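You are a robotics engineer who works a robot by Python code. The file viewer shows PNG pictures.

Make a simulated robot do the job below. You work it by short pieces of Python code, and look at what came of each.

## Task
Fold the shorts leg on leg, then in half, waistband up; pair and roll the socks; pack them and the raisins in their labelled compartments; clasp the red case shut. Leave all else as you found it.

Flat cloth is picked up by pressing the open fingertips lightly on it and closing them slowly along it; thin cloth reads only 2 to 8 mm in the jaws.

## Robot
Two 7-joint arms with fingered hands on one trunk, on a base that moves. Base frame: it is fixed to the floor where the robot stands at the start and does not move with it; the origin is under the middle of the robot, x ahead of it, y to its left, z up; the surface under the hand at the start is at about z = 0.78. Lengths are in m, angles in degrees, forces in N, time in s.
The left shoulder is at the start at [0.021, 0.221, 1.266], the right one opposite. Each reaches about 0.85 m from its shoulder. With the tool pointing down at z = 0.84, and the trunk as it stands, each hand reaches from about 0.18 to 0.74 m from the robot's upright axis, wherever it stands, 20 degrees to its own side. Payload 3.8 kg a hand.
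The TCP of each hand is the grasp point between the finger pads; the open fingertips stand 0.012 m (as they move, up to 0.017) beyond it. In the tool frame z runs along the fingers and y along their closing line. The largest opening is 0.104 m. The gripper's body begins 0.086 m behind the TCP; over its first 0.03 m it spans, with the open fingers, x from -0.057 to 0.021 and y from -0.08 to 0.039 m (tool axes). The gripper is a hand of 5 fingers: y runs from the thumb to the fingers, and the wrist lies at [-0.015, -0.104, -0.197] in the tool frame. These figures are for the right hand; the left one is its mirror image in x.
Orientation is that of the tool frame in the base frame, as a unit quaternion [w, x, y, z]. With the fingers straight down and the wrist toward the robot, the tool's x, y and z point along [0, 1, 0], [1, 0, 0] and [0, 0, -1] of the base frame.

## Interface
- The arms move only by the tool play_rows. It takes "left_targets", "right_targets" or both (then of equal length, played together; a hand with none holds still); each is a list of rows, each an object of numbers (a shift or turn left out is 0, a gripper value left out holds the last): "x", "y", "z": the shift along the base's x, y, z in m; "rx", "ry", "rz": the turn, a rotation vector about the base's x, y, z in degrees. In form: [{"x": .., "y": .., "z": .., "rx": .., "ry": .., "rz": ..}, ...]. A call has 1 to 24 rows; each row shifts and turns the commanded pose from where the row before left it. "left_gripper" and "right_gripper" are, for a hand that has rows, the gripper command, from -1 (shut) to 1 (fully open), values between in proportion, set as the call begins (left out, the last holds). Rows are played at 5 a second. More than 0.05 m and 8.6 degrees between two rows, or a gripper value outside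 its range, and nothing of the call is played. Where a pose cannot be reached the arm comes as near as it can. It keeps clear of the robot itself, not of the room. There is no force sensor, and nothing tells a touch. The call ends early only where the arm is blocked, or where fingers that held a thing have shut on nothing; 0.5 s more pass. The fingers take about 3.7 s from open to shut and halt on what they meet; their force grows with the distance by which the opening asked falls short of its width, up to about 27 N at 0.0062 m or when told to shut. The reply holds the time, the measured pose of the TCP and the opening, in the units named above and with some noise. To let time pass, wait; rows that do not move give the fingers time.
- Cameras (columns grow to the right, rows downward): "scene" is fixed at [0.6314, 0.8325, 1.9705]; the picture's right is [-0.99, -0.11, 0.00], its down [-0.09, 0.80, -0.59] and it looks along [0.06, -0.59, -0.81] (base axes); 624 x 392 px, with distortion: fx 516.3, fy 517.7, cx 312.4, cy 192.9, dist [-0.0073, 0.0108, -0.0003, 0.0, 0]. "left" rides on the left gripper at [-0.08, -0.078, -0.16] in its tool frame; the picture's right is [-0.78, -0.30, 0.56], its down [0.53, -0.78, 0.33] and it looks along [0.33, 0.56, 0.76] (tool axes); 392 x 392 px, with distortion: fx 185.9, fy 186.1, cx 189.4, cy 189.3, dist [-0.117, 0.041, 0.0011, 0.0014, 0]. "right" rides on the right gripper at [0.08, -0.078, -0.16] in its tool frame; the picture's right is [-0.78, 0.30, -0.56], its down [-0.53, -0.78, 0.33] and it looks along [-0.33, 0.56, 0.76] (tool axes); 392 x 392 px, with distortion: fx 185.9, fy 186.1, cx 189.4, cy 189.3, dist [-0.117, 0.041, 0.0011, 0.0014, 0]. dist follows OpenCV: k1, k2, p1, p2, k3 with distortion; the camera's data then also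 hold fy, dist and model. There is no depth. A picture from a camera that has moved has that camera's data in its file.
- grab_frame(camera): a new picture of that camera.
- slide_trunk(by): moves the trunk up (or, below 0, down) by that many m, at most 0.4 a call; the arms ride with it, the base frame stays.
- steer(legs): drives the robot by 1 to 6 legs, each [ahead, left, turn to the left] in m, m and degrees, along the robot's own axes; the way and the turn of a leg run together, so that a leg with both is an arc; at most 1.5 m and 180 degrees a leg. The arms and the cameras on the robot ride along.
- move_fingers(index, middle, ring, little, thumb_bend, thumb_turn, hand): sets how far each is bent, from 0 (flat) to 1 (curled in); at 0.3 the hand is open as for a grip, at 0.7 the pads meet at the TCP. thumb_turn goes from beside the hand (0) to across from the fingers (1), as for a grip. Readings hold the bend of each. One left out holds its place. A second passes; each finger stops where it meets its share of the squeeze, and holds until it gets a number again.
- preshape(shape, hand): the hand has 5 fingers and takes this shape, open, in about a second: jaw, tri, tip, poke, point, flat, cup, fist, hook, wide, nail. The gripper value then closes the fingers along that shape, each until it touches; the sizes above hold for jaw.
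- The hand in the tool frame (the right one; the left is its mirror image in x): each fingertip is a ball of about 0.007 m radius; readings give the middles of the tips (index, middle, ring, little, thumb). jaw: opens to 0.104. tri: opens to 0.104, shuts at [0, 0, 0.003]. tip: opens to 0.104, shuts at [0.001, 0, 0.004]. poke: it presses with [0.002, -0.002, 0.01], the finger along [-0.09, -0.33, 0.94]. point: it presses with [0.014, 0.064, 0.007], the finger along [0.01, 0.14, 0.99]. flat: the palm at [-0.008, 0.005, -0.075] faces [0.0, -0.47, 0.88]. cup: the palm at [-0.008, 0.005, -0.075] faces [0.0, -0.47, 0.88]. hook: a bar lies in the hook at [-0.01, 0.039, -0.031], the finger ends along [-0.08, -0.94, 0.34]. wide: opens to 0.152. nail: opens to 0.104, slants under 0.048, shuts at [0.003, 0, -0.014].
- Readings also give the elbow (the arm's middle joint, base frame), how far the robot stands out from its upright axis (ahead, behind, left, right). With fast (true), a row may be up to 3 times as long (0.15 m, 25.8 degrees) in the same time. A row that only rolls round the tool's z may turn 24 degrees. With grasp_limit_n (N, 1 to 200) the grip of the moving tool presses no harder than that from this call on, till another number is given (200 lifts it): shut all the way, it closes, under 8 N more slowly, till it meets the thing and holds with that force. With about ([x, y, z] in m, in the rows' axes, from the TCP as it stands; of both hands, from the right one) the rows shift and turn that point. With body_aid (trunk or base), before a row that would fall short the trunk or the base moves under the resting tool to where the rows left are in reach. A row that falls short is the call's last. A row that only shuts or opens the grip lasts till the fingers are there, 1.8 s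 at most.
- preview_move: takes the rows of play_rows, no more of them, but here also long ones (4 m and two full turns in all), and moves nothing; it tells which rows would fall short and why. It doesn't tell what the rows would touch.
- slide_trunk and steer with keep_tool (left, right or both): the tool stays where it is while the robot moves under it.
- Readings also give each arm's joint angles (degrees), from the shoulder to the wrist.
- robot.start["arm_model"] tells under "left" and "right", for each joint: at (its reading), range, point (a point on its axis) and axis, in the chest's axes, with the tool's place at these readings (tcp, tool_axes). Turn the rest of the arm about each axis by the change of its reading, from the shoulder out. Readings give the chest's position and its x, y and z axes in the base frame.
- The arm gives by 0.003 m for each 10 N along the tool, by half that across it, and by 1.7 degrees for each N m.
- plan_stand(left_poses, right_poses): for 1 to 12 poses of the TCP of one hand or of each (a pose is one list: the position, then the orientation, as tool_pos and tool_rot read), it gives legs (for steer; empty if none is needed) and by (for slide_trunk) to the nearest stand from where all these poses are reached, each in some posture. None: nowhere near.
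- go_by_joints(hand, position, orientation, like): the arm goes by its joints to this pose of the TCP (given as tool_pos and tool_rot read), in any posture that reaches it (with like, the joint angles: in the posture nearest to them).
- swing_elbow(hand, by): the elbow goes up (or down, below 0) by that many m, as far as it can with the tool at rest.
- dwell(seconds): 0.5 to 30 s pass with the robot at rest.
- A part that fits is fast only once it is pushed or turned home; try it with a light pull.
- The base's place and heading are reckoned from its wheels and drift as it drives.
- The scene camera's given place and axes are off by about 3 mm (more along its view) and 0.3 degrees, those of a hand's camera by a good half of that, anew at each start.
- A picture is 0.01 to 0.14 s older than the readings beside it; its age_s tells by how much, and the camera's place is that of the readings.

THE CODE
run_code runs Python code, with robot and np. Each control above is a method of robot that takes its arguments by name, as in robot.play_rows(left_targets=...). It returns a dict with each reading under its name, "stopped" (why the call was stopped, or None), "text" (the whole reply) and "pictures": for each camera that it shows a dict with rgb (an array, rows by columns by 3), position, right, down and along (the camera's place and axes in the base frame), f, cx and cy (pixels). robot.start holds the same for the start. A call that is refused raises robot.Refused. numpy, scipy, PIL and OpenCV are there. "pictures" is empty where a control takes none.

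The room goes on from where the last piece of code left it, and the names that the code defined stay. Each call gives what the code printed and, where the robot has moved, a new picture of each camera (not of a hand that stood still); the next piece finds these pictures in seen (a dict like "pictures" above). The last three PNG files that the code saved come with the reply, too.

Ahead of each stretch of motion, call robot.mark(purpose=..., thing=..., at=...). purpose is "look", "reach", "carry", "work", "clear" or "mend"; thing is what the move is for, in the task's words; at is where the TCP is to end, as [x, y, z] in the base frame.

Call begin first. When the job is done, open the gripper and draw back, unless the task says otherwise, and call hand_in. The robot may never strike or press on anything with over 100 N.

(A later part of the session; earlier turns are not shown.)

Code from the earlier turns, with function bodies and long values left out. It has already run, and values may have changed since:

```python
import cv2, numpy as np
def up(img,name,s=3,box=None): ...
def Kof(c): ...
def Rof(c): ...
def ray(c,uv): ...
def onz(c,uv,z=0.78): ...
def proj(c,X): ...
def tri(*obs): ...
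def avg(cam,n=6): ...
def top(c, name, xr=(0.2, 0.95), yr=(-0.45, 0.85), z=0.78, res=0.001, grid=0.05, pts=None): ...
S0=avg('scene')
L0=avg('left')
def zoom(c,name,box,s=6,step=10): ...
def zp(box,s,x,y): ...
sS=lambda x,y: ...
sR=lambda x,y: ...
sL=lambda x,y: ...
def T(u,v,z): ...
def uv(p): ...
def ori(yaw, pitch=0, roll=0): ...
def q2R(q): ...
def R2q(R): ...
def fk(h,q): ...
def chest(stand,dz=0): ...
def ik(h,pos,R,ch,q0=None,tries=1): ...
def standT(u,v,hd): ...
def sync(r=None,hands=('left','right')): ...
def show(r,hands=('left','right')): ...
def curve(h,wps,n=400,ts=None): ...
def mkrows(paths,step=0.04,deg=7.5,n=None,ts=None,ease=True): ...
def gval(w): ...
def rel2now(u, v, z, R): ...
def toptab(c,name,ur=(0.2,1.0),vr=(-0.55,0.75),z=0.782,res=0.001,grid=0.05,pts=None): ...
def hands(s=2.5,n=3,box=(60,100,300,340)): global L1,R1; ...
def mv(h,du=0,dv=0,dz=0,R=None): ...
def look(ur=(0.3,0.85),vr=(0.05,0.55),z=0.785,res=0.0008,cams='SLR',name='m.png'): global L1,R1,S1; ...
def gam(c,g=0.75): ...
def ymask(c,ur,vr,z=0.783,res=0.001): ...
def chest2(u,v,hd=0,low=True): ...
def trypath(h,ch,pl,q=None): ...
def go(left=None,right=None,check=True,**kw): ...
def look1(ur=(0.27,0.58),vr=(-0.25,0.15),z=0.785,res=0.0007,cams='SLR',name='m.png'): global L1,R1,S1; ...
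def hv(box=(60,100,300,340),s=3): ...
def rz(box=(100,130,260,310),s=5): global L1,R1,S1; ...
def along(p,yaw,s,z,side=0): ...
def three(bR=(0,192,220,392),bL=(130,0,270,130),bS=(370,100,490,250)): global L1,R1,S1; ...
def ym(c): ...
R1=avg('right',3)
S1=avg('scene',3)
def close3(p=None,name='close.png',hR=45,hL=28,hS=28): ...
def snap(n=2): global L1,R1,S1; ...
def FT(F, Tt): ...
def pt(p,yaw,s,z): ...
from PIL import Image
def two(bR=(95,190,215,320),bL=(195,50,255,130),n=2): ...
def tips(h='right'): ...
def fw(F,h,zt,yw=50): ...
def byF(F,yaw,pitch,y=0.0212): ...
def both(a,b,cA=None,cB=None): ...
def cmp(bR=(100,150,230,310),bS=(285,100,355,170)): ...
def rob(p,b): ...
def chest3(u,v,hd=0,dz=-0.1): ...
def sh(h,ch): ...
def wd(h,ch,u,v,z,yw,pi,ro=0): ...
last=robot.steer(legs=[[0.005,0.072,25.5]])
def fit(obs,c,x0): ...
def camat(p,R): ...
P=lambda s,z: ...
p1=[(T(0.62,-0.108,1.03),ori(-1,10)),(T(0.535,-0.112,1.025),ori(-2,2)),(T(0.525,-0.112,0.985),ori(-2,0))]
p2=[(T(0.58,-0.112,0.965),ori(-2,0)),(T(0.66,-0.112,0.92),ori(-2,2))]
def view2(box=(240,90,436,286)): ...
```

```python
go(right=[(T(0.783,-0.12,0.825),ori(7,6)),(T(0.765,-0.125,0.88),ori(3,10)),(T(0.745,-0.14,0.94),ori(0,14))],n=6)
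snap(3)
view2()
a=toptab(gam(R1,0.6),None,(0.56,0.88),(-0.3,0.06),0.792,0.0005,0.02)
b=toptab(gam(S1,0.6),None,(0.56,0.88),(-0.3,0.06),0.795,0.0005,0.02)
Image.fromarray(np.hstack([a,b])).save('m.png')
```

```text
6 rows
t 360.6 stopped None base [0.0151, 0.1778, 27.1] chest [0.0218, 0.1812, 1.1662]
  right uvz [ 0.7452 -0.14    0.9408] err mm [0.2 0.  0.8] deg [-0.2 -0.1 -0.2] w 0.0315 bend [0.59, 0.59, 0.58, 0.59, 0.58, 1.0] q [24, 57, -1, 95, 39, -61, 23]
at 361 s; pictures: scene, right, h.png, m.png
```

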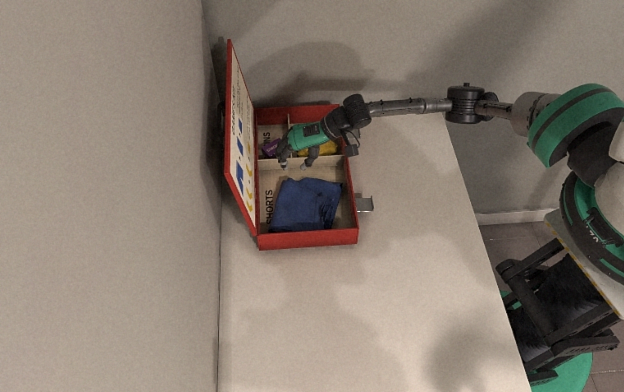

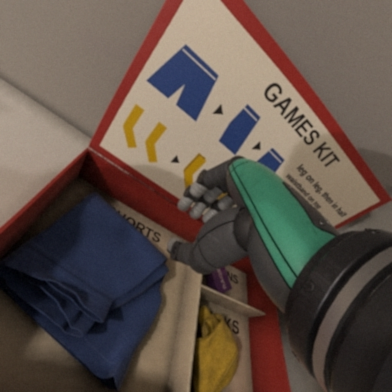

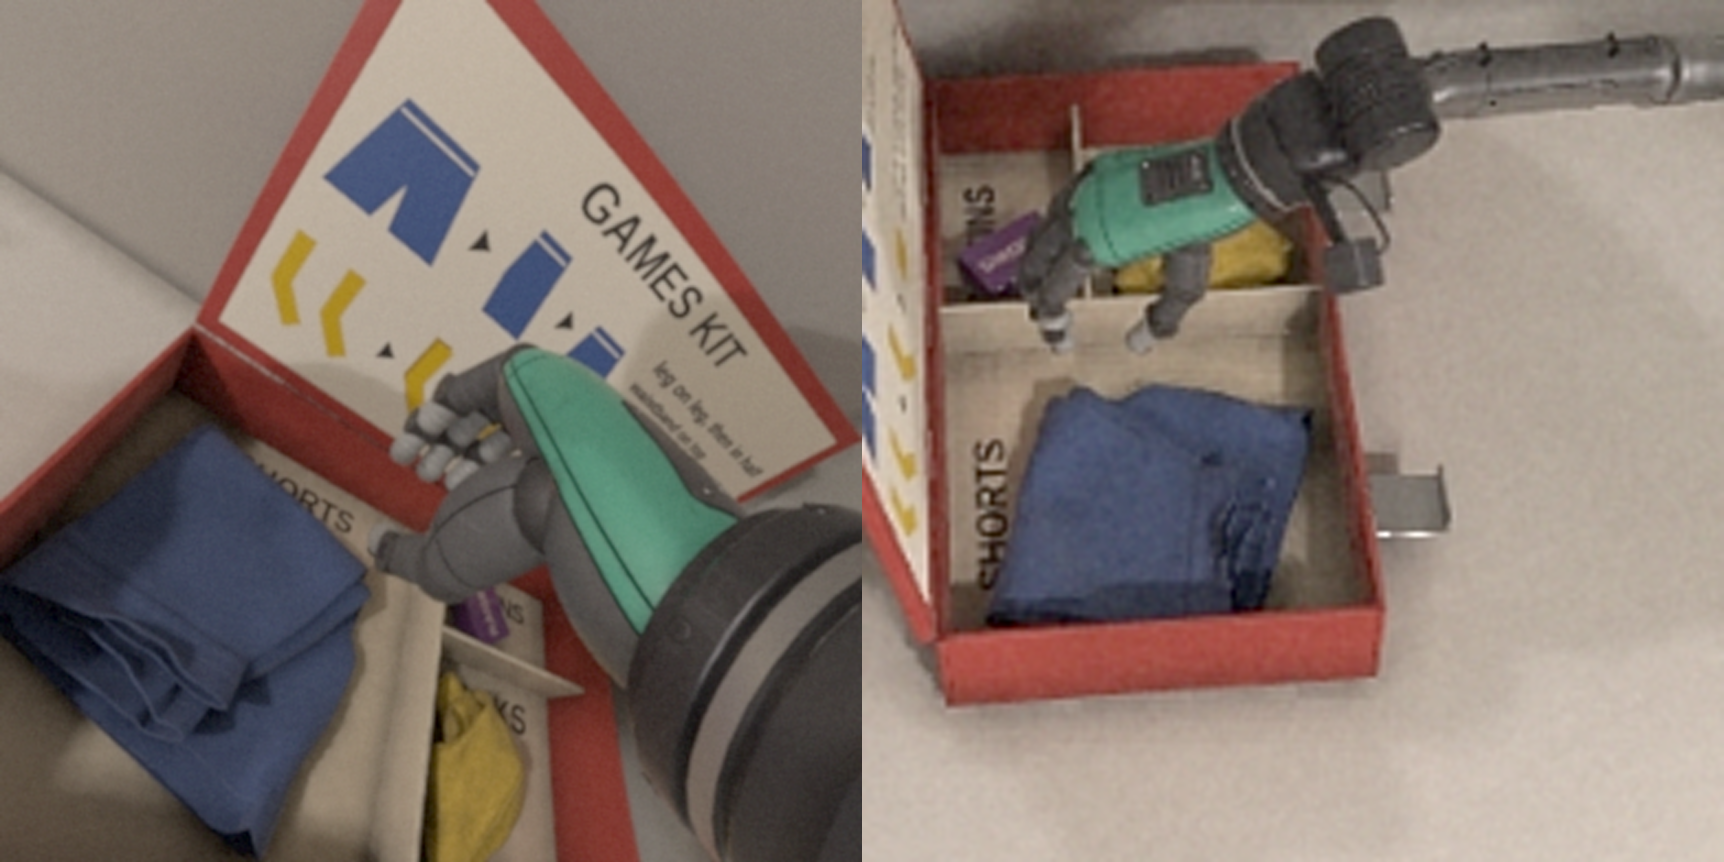

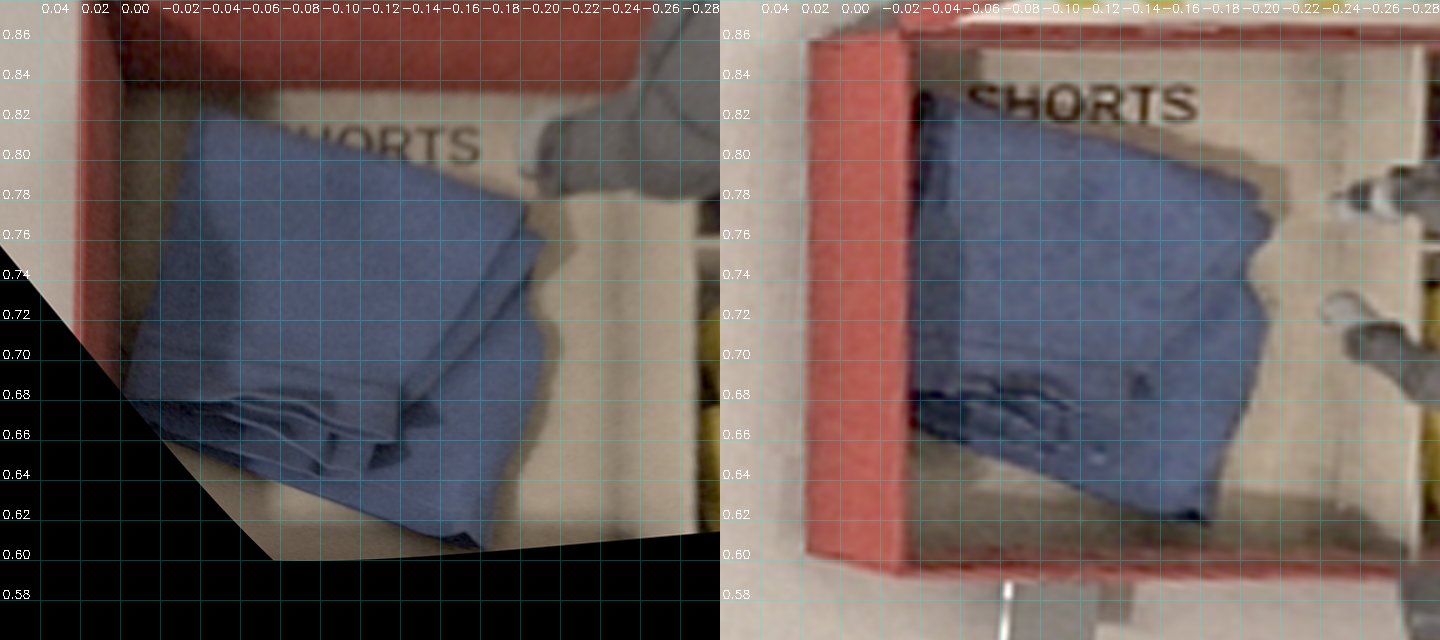

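```python
snap(5)
a=zoom(gam(R1,0.55),None,(0,180,190,392),5)
b=zoom(gam(S1,0.6),None,(262,165,352,240),10)
H=max(a.shape[0],b.shape[0]); Image.fromarray(np.hstack([np.pad(i,((0,H-i.shape[0]),(0,0),(0,0))) for i in (a,b)])).save('h.png')
toptab(gam(S0),'m0.png',(0.25,0.85),(0.0,0.62),0.783,0.0007,0.05)
toptab(gam(L0),'m1.png',(0.25,0.85),(0.0,0.62),0.785,0.0007,0.05)
```

```text
at 361 s; pictures: h.png, m0.png, m1.png
```

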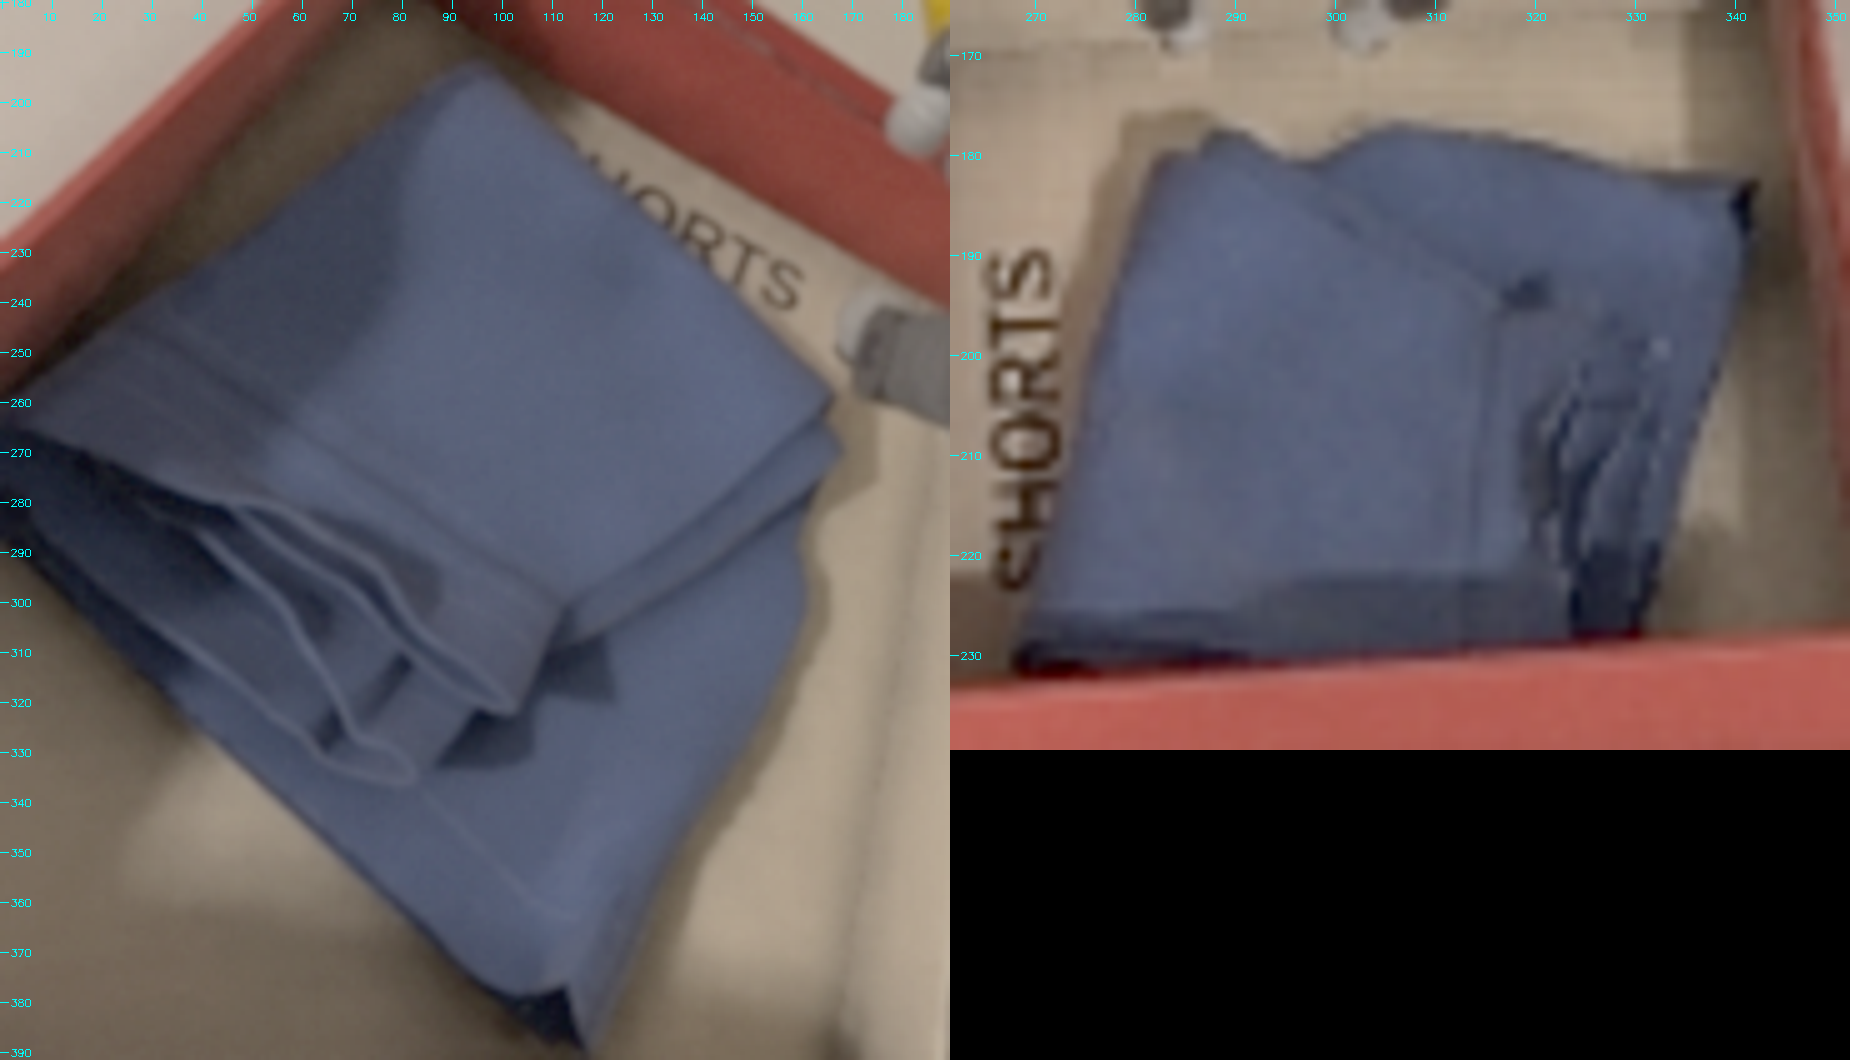

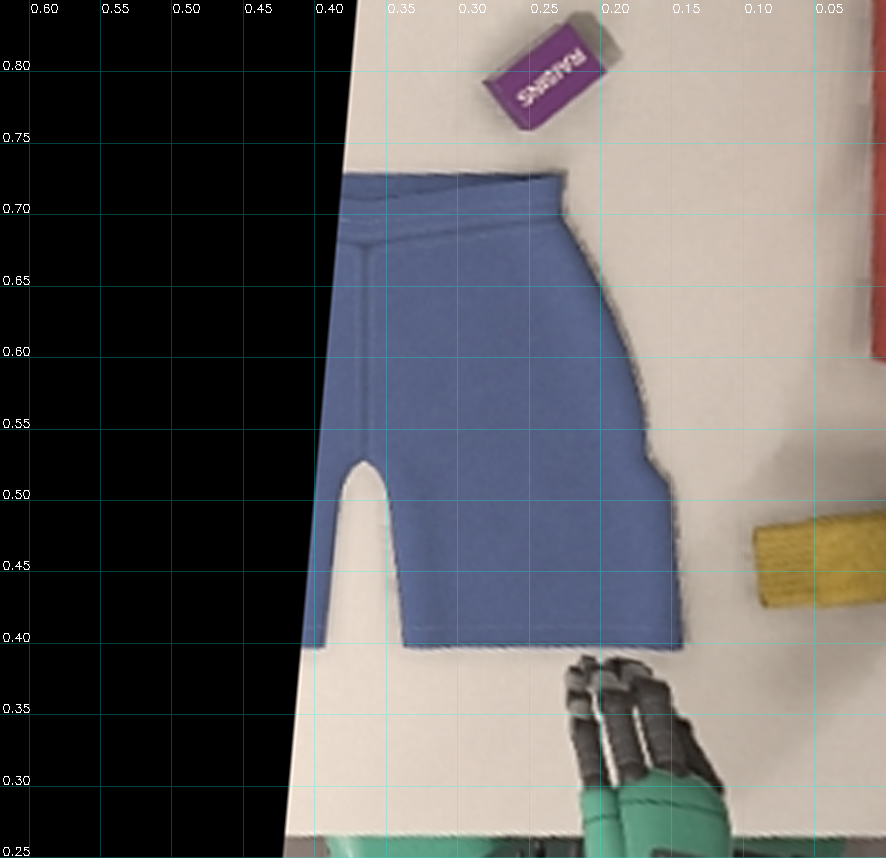

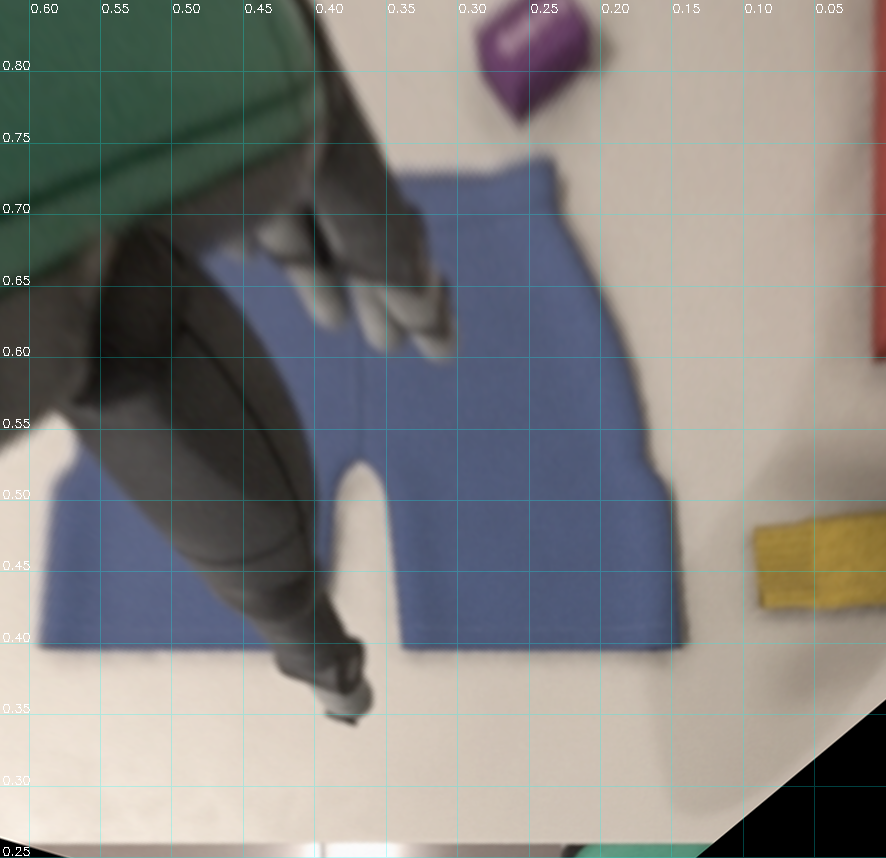

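```python
Sc=dict(S1); Sc['position']=np.array(S1['position'])+T(-0.011,0,-0.003)
pts={}
for nm,a,b in (('waist1',(102,322),(327.5,195.5)),('waist2',(83,336),(333,199)),('hem',(117,390),(342,183)),('hem top',(113,377),(340,184)),('creaseR',(166.5,258.5),(282,180)),('creaseR2',(168,270),(288.5,177.5)),('creaseL',(96,192),(268,229))):
    X,e=tri((R1,a),(Sc,b)); pts[nm]=uv(X); print(nm,uv(X).round(3),e)
d=pts['creaseR'][:2]-pts['creaseL'][:2]; d/=np.linalg.norm(d); nrm=np.array([d[1],-d[0]])
for k,v in pts.items(): print(k,round(float((v[:2]-pts['creaseL'][:2])@nrm),3),round(float((v[:2]-pts['creaseL'][:2])@d),3))
for nm,a,z in (('waist left',(3,265),0.80),('hem mid',(42,325),0.786),('hem left',(2,290),0.786)):
    v=uv(onz(R1,a,z)); print(nm,v.round(3),round(float((v[:2]-pts['creaseL'][:2])@nrm),3),round(float((v[:2]-pts['creaseL'][:2])@d),3))
```

```text
waist1 [ 0.656 -0.13   0.811] [0.002, 0.002]
waist2 [ 0.641 -0.118  0.81 ] [0.0004, 0.0004]
hem [ 0.606 -0.182  0.794] [0.0006, 0.0006]
hem top [ 0.615 -0.164  0.813] [0.0, 0.0]
creaseR [ 0.776 -0.203  0.797] [0.0016, 0.0016]
creaseR2 [ 0.757 -0.21   0.798] [0.0012, 0.0012]
creaseL [ 0.822 -0.043  0.798] [0.0003, 0.0003]
waist1 0.135 0.13
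waist2 0.154 0.122
hem 0.169 0.193
hem top 0.165 0.174
creaseR -0.0 0.167
creaseR2 0.016 0.178
creaseL 0.0 0.0
waist left [ 0.679 -0.008  0.8  ] 0.147 0.006
hem mid [ 0.642 -0.076  0.786] 0.164 0.082
hem left [ 0.661 -0.022  0.786] 0.161 0.024
at 361 s; pictures: none, as the robot has not moved
```

```python
def byF(F,yaw,pitch,y=0.0225):
    R=ori(yaw,pitch); return (T(*F)-R.apply([-0.0025,y,0.004]),R)
robot.mark(purpose='work',thing='shorts',at=byF((0.678,-0.10,0.803),-16,-22)[0].tolist())
go(right=[byF((0.715,-0.112,0.86),-12,-14),byF((0.703,-0.107,0.812),-16,-22),byF((0.699,-0.106,0.8025),-16,-22)],n=8,quiet=True)
go(right=[byF((0.678,-0.100,0.8025),-16,-22),byF((0.676,-0.10,0.83),-16,-22)],n=6,ts=[4,6],ease=False)
view2()
a=toptab(gam(S1,0.6),'m.png',(0.56,0.88),(-0.3,0.06),0.80,0.0005,0.02)
```

```text
6 rows
t 364.2 stopped None base [0.0151, 0.1778, 27.1] chest [0.0218, 0.1814, 1.1662]
  right uvz [ 0.658  -0.0926  0.8417] err mm [-0.  -0.3 -0.4] deg [ 0.  -0.1 -0. ] w 0.0315 bend [0.59, 0.58, 0.58, 0.59, 0.58, 1.0] q [34, 48, -13, 87, 42, -93, 37]
at 364 s; pictures: scene, right, h.png, m.png
```

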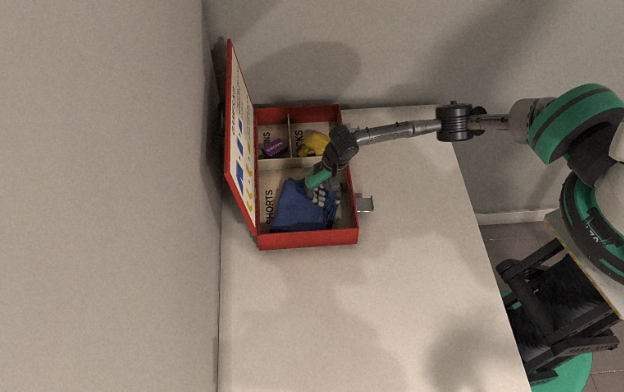

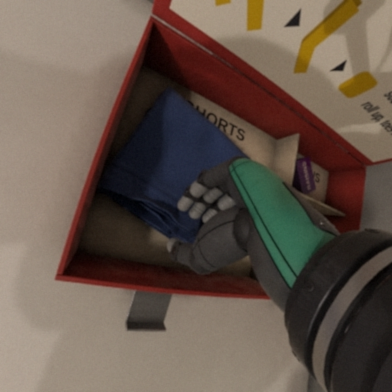

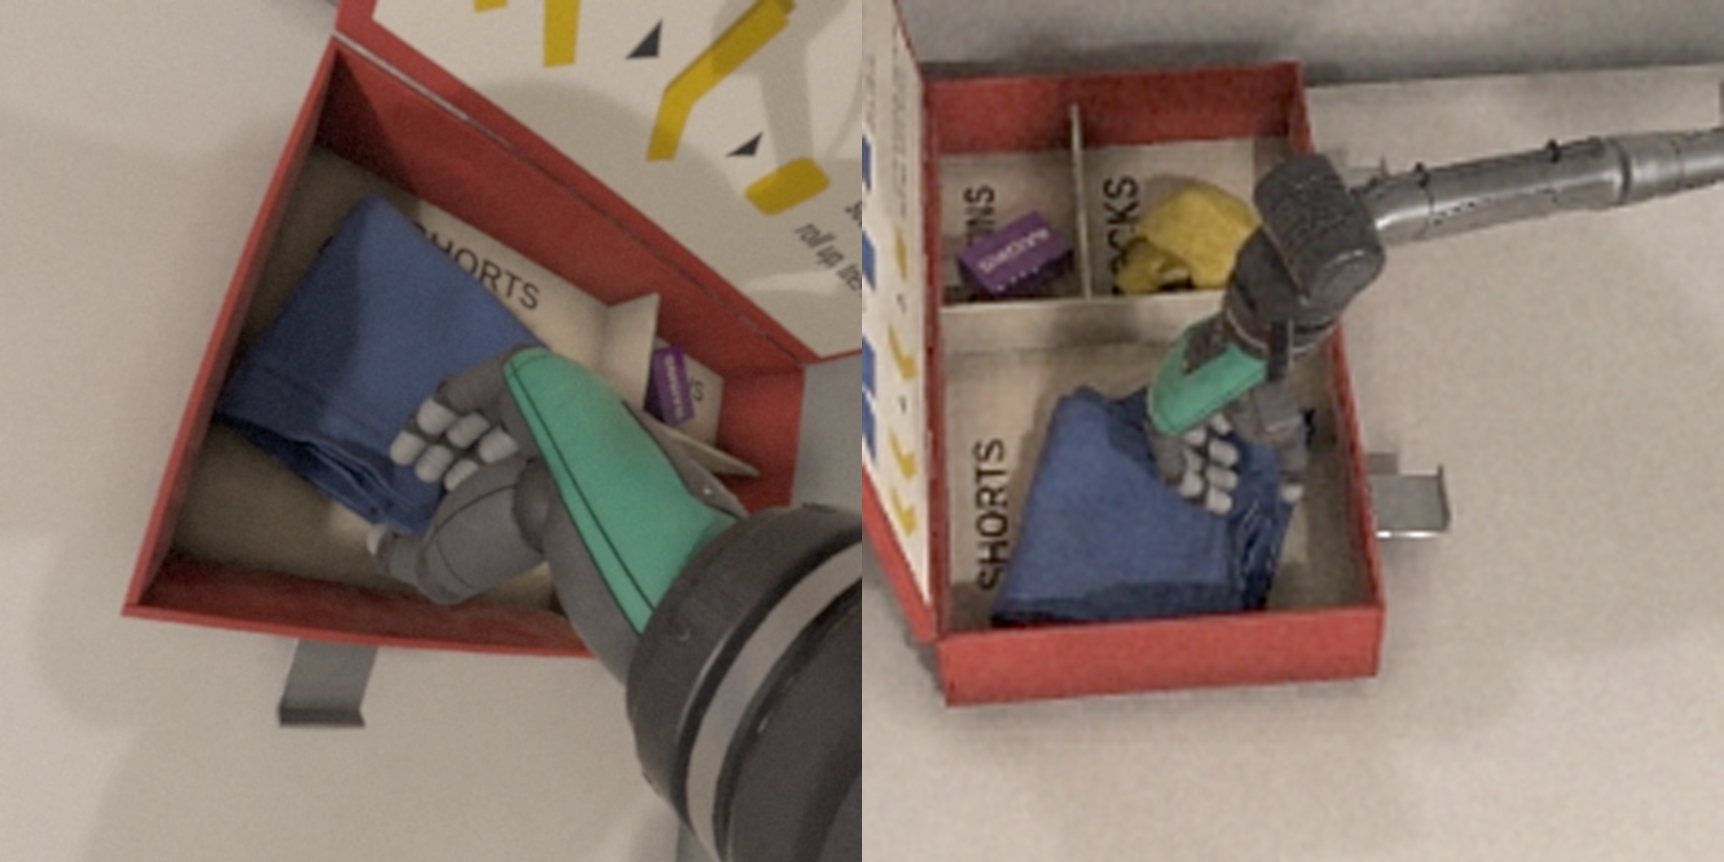

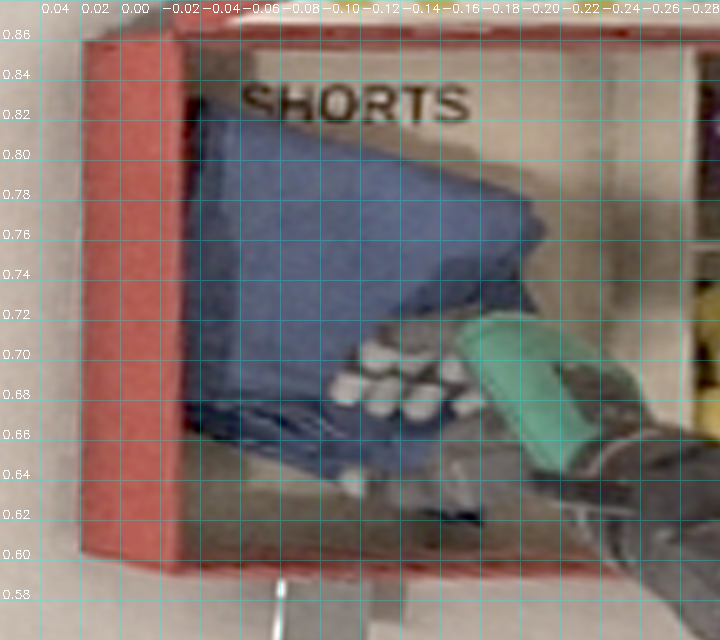

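```python
RA=R1
robot.mark(purpose='reach',thing='lid of the red case',at=T(0.878,-0.21,1.088).tolist())
go(right=[(T(0.675,-0.11,0.92),ori(-12,-6)),(T(0.73,-0.16,1.05),ori(-5,14)),(T(0.79,-0.20,1.125),ori(0,22))],n=11)
snap(4)
print(uv(np.array(last['right_elbow'])))
Image.fromarray(cv2.resize(gam(R1,0.7)['rgb'],None,fx=3,fy=3,interpolation=cv2.INTER_CUBIC)).save('r.png')
zoom(gam(S1,0.7),'s.png',(210,25,390,260),5)
```

```text
11 rows
t 366.9 stopped None base [0.0151, 0.1778, 27.1] chest [0.0218, 0.1815, 1.1662]
  right uvz [ 0.7896 -0.1997  1.1245] err mm [-0.4  0.3 -0.5] deg [-0.1  0.1 -0.1] w 0.0315 bend [0.59, 0.58, 0.58, 0.59, 0.58, 1.0] q [54, 59, -5, 81, 47, -70, 7]
[ 0.3492 -0.2317  1.0801]
at 367 s; pictures: scene, right, r.png, s.png
```

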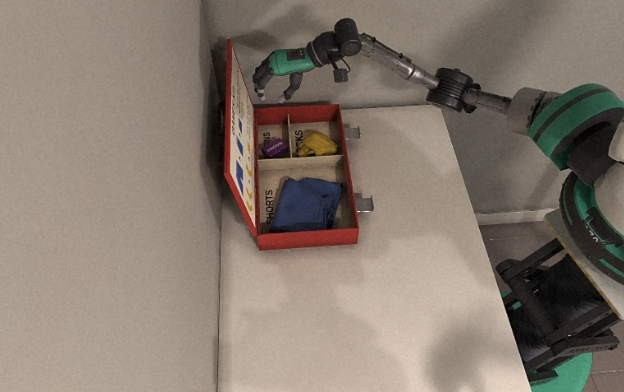

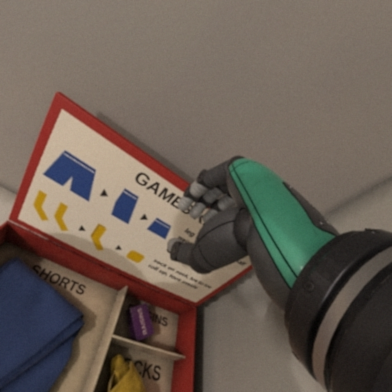

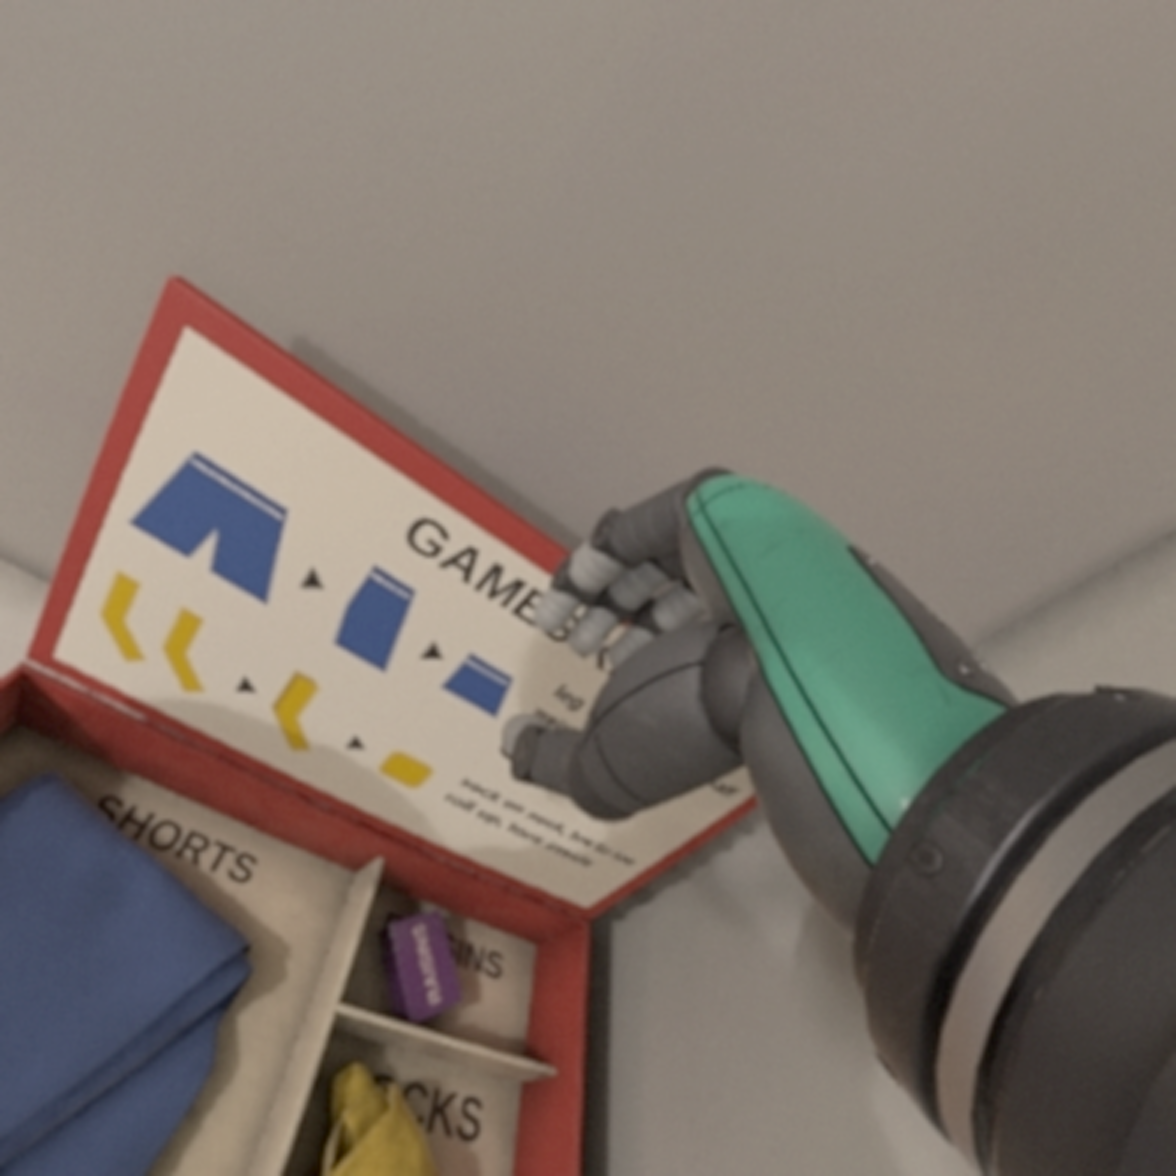

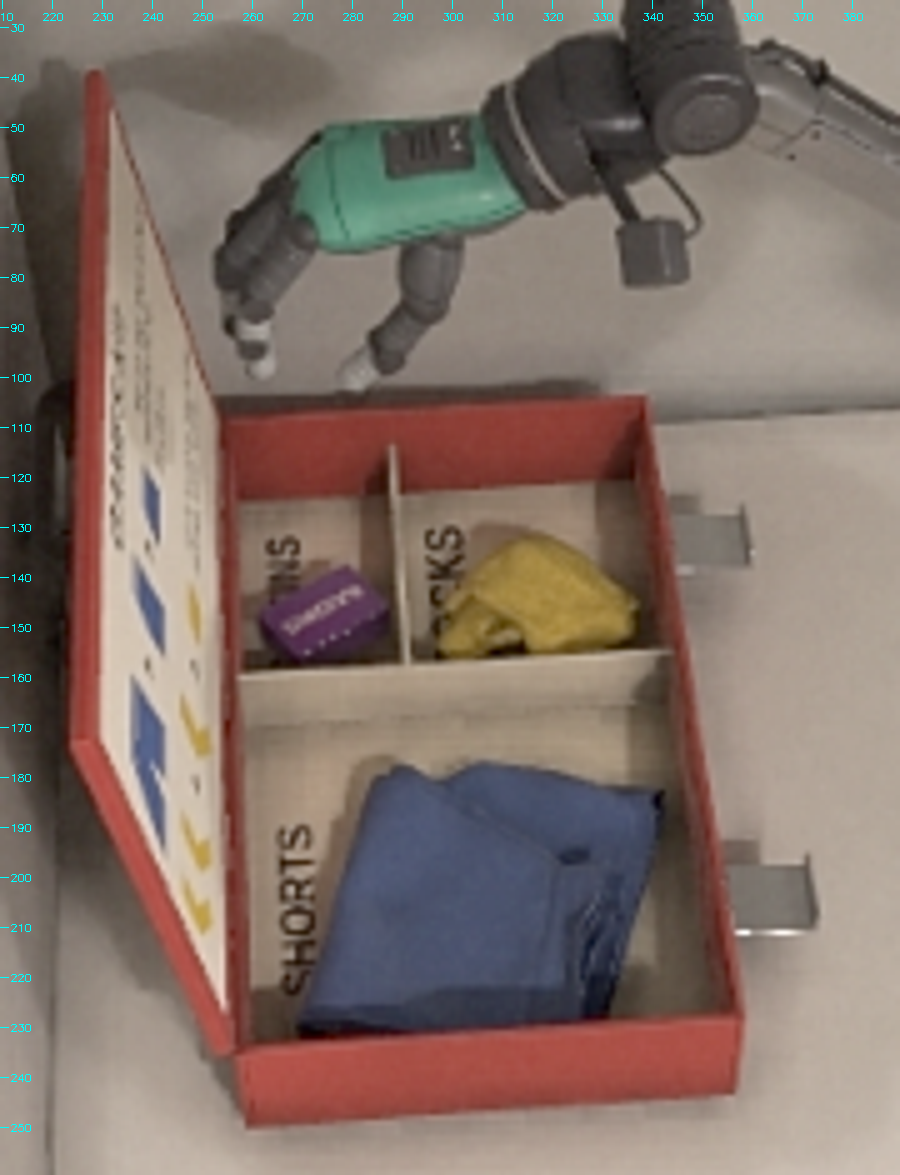

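```python
tp=tips(); print([ (uv(q).round(3),proj(S1,q).round(1)) for q in (tp[0],tp[4])])
Sc=dict(S1); Sc['position']=np.array(S1['position'])+T(-0.011,0,-0.003)
for nm,obs in (('topL',((R1,(57.5,92)),(Sc,(226,172.5)))),('hingeL',((R1,(8,222)),(Sc,(256.5,235)))),('hingeL RR',((R1,(8,222)),(RA,(152,16)))),('hingeR',((R1,(196,306)),(Sc,(253.5,108)))),('hingeR RR',((R1,(196,306)),(RA,(367,165)))),('frontL',((RA,(55.5,278.5)),(Sc,(358.5,227.5)))),('clasp L tip',((RA,(126.5,329.5)),(Sc,(373.5,210)))),('clasp L tipR',((RA,(165.5,330)),(Sc,(372,195.5))))):
    X,e=tri(*obs); print(nm,uv(X).round(4),e)
zoom(gam(RA,0.6),'h.png',(40,260,200,345),8,5)
```

```text
[(array([ 0.811, -0.193,  1.129]), array([[265.5,  98.4]])), (array([ 0.77 , -0.2  ,  1.113]), array([[283.4, 100.4]]))]
topL [0.8919 0.0022 1.105 ] [0.0001, 0.0001]
hingeL [0.8495 0.0017 0.8442] [0.0005, 0.0005]
hingeL RR [0.8471 0.0019 0.85  ] [0.0018, 0.0018]
hingeR [ 0.8482 -0.4501  0.8443] [0.0015, 0.0015]
hingeR RR [ 0.8463 -0.4434  0.85  ] [0.0017, 0.0017]
frontL [0.5916 0.0078 0.8529] [0.0017, 0.0017]
clasp L tip [ 0.5368 -0.0638  0.8241] [0.0017, 0.0017]
clasp L tipR [ 0.5347 -0.1093  0.8243] [0.0002, 0.0002]
at 367 s; pictures: h.png
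```

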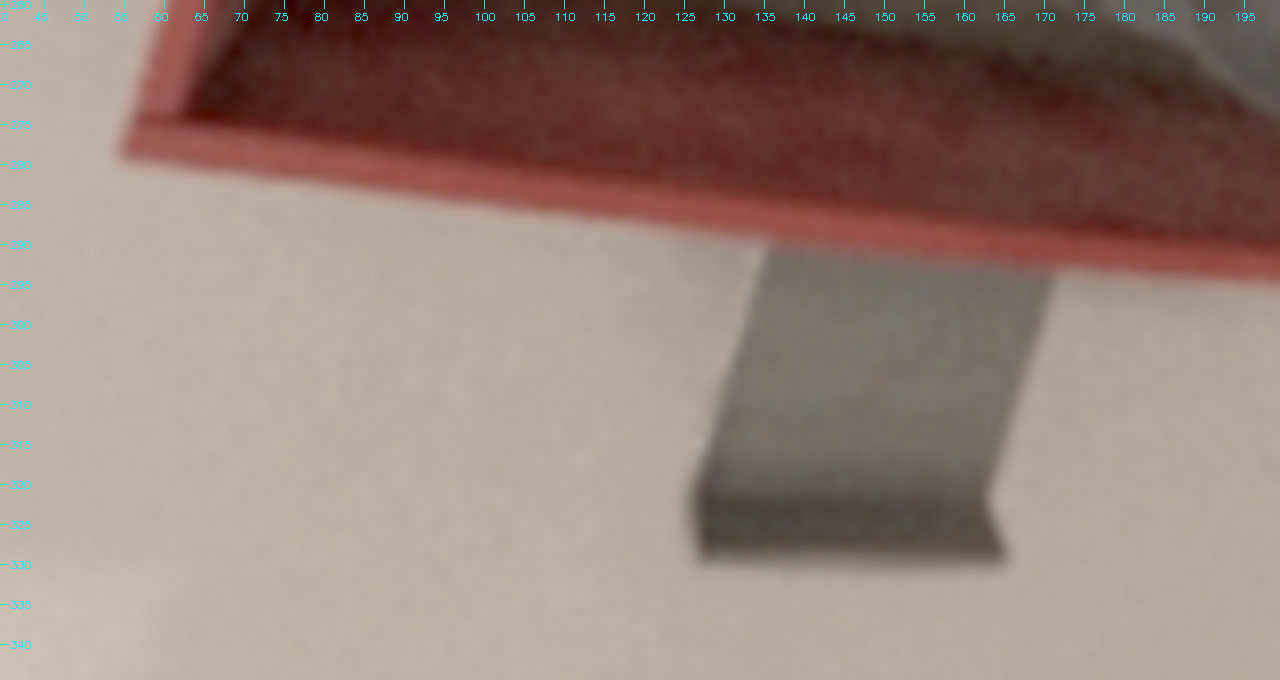

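```python
def lidp(phi,r,pitch,v=-0.205,off=0.003):
    a=np.radians(phi); R=ori(0,pitch)
    return (T(0.849-r*np.cos(a)+off*np.sin(a),v,0.848+r*np.sin(a)+off*np.cos(a))-R.apply([0,0,0.0035]),R)
arc=[lidp(f,0.239,np.interp(f,[14,99],[62,26])) for f in (90,78,66,54,42,32,22,15)]
ins=[(T(0.86,-0.204,1.13),ori(0,25)),(T(0.893,-0.205,1.122),ori(0,26)),lidp(99.3,0.239,26)]
go(right=ins+arc,prev=True)
go(right=ins,n=7)
snap(1); zoom(gam(S1,0.7),'s.png',(200,50,330,150),8)
```

```text
14 rows: every row is in reach
right fingertips at the last pose, as now bent (base frame): [[0.656, -0.075, 0.932], [0.659, -0.092, 0.932], [0.66, -0.108, 0.934], [0.651, -0.125, 0.941], [0.635, -0.085, 0.892]]
7 rows
t 368.9 stopped None base [0.0151, 0.1778, 27.1] chest [0.0217, 0.1817, 1.1662]
  right uvz [ 0.8889 -0.2045  1.0859] err mm [-0.1  0.5 -0.6] deg [-0.1 -0.  -0.2] w 0.0315 bend [0.59, 0.58, 0.58, 0.59, 0.58, 1.0] q [73, 46, -14, 49, 41, -52, -7]
at 369 s; pictures: scene, right, s.png
```

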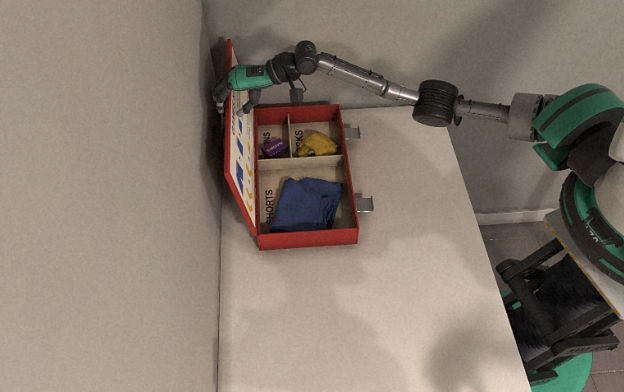

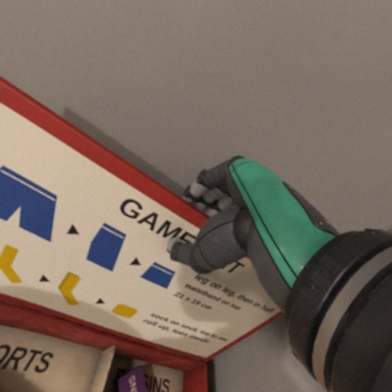

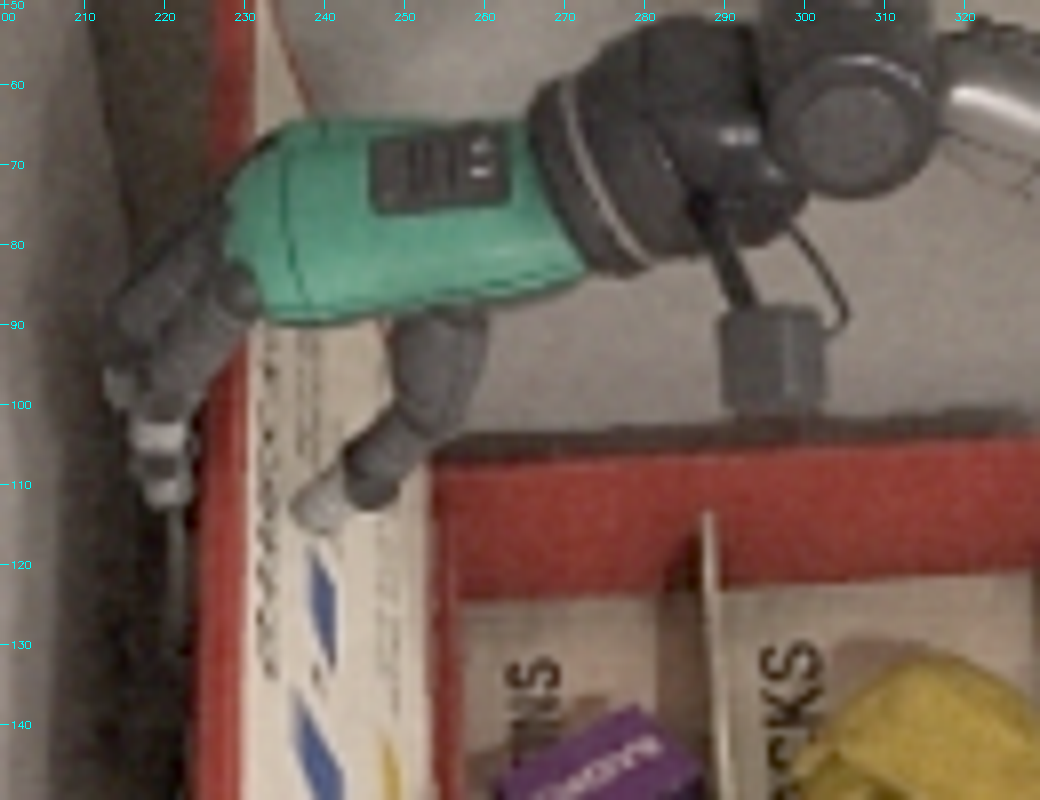

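```python
arc=[lidp(f,r,np.interp(f,[14,99],[62,26])) for f,r in ((97,0.233),(90,0.232),(78,0.233),(66,0.235),(54,0.236),(42,0.237),(32,0.238),(22,0.239),(15,0.24))]
robot.mark(purpose='work',thing='lid of the red case',at=T(0.585,-0.205,0.875).tolist())
go(right=arc,rw=0.021,n=17,ts=[2,4,6,8,10,12,13.7,15.4,17],ease=False)
for q in tips(): print(uv(q))
view2((240,70,436,266))
```

```text
17 rows
t 373.4 stopped None base [0.0151, 0.1778, 27.1] chest [0.0218, 0.1814, 1.1657]
  right uvz [ 0.6153 -0.2051  0.9152] err mm [ 0.4 -0.1  0.5] deg [ 0.2  0.3 -0.2] w 0.021 bend [0.62, 0.62, 0.62, 0.62, 0.62, 1.0] q [-29, 25, 33, 114, 36, 8, 2]
[ 0.6272 -0.1997  0.9298]
[ 0.6265 -0.2161  0.9296]
[ 0.6235 -0.2322  0.9308]
[ 0.6145 -0.2488  0.9389]
[ 0.609  -0.205   0.8964]
at 373 s; pictures: scene, right, h.png
```

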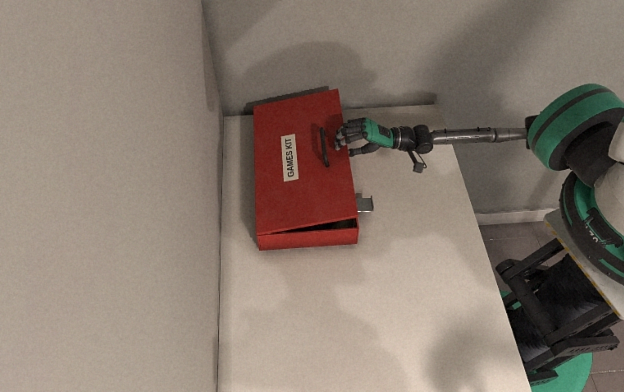

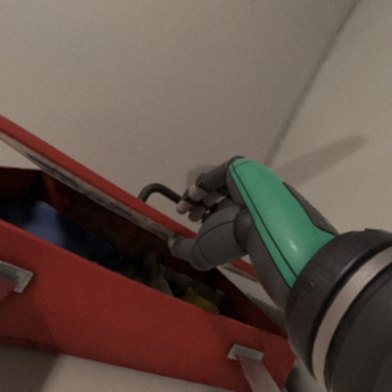

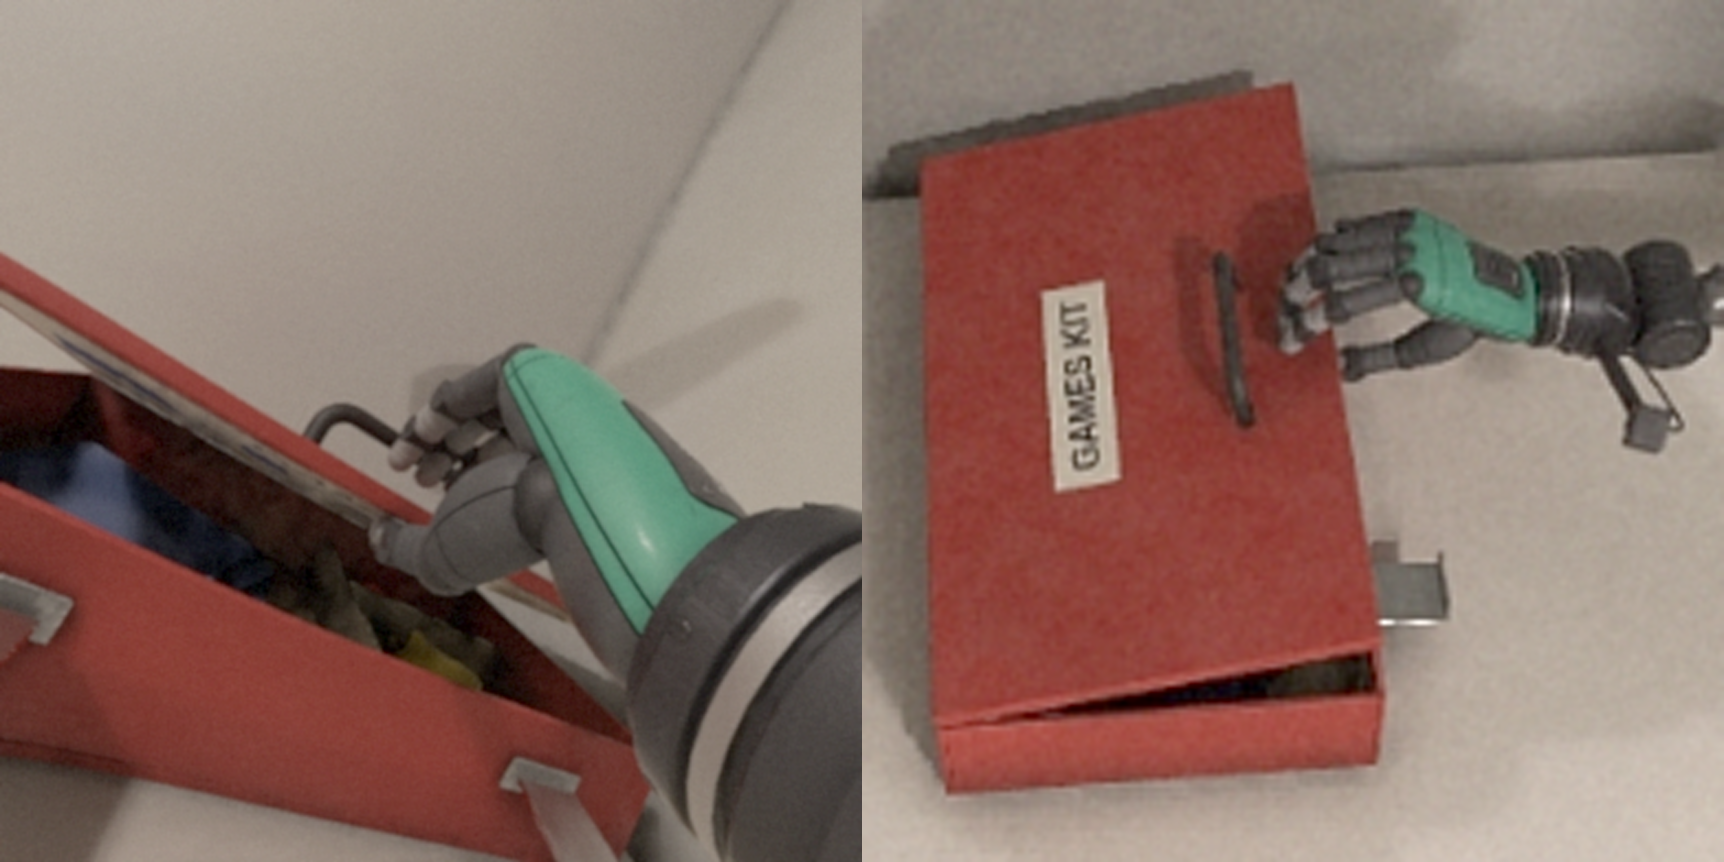

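```python
RL=R1
def byT(th,yaw,pitch,y):
    R=ori(yaw,pitch); return (T(*th)-R.apply([0,-y,0.003]),R)
W=[byT((u,-0.205,z),0,62,0.018) for u,z in ((0.600,0.872),(0.594,0.8635),(0.585,0.861),(0.576,0.855),(0.560,0.853))]
go(right=W,n=9,ts=[2.5,4,6,7.7,9],ease=False)
snap(3)
Image.fromarray(np.hstack([cv2.resize(gam(R1,0.7)['rgb'],None,fx=2.2,fy=2.2,interpolation=cv2.INTER_CUBIC),cv2.resize(gam(S1,0.7)['rgb'][70:266,240:436],(862,862),interpolation=cv2.INTER_CUBIC)])).save('h.png')
a=zoom(gam(R1,0.7),None,(0,190,100,300),8,5); b=zoom(gam(R1,0.7),None,(190,270,300,380),8,5)
Image.fromarray(np.hstack([a,b])).save('m.png')
```

```text
9 rows
t 376.2 stopped None base [0.0151, 0.1778, 27.1] chest [0.0216, 0.1815, 1.1657]
  right uvz [ 0.5654 -0.2047  0.8701] err mm [-0.4  0.3 -0.2] deg [ 0.1  0.2 -0.3] w 0.0213 bend [0.62, 0.62, 0.62, 0.62, 0.62, 1.0] q [-38, 22, 31, 113, 34, 20, 3]
at 376 s; pictures: scene, right, h.png, m.png
```

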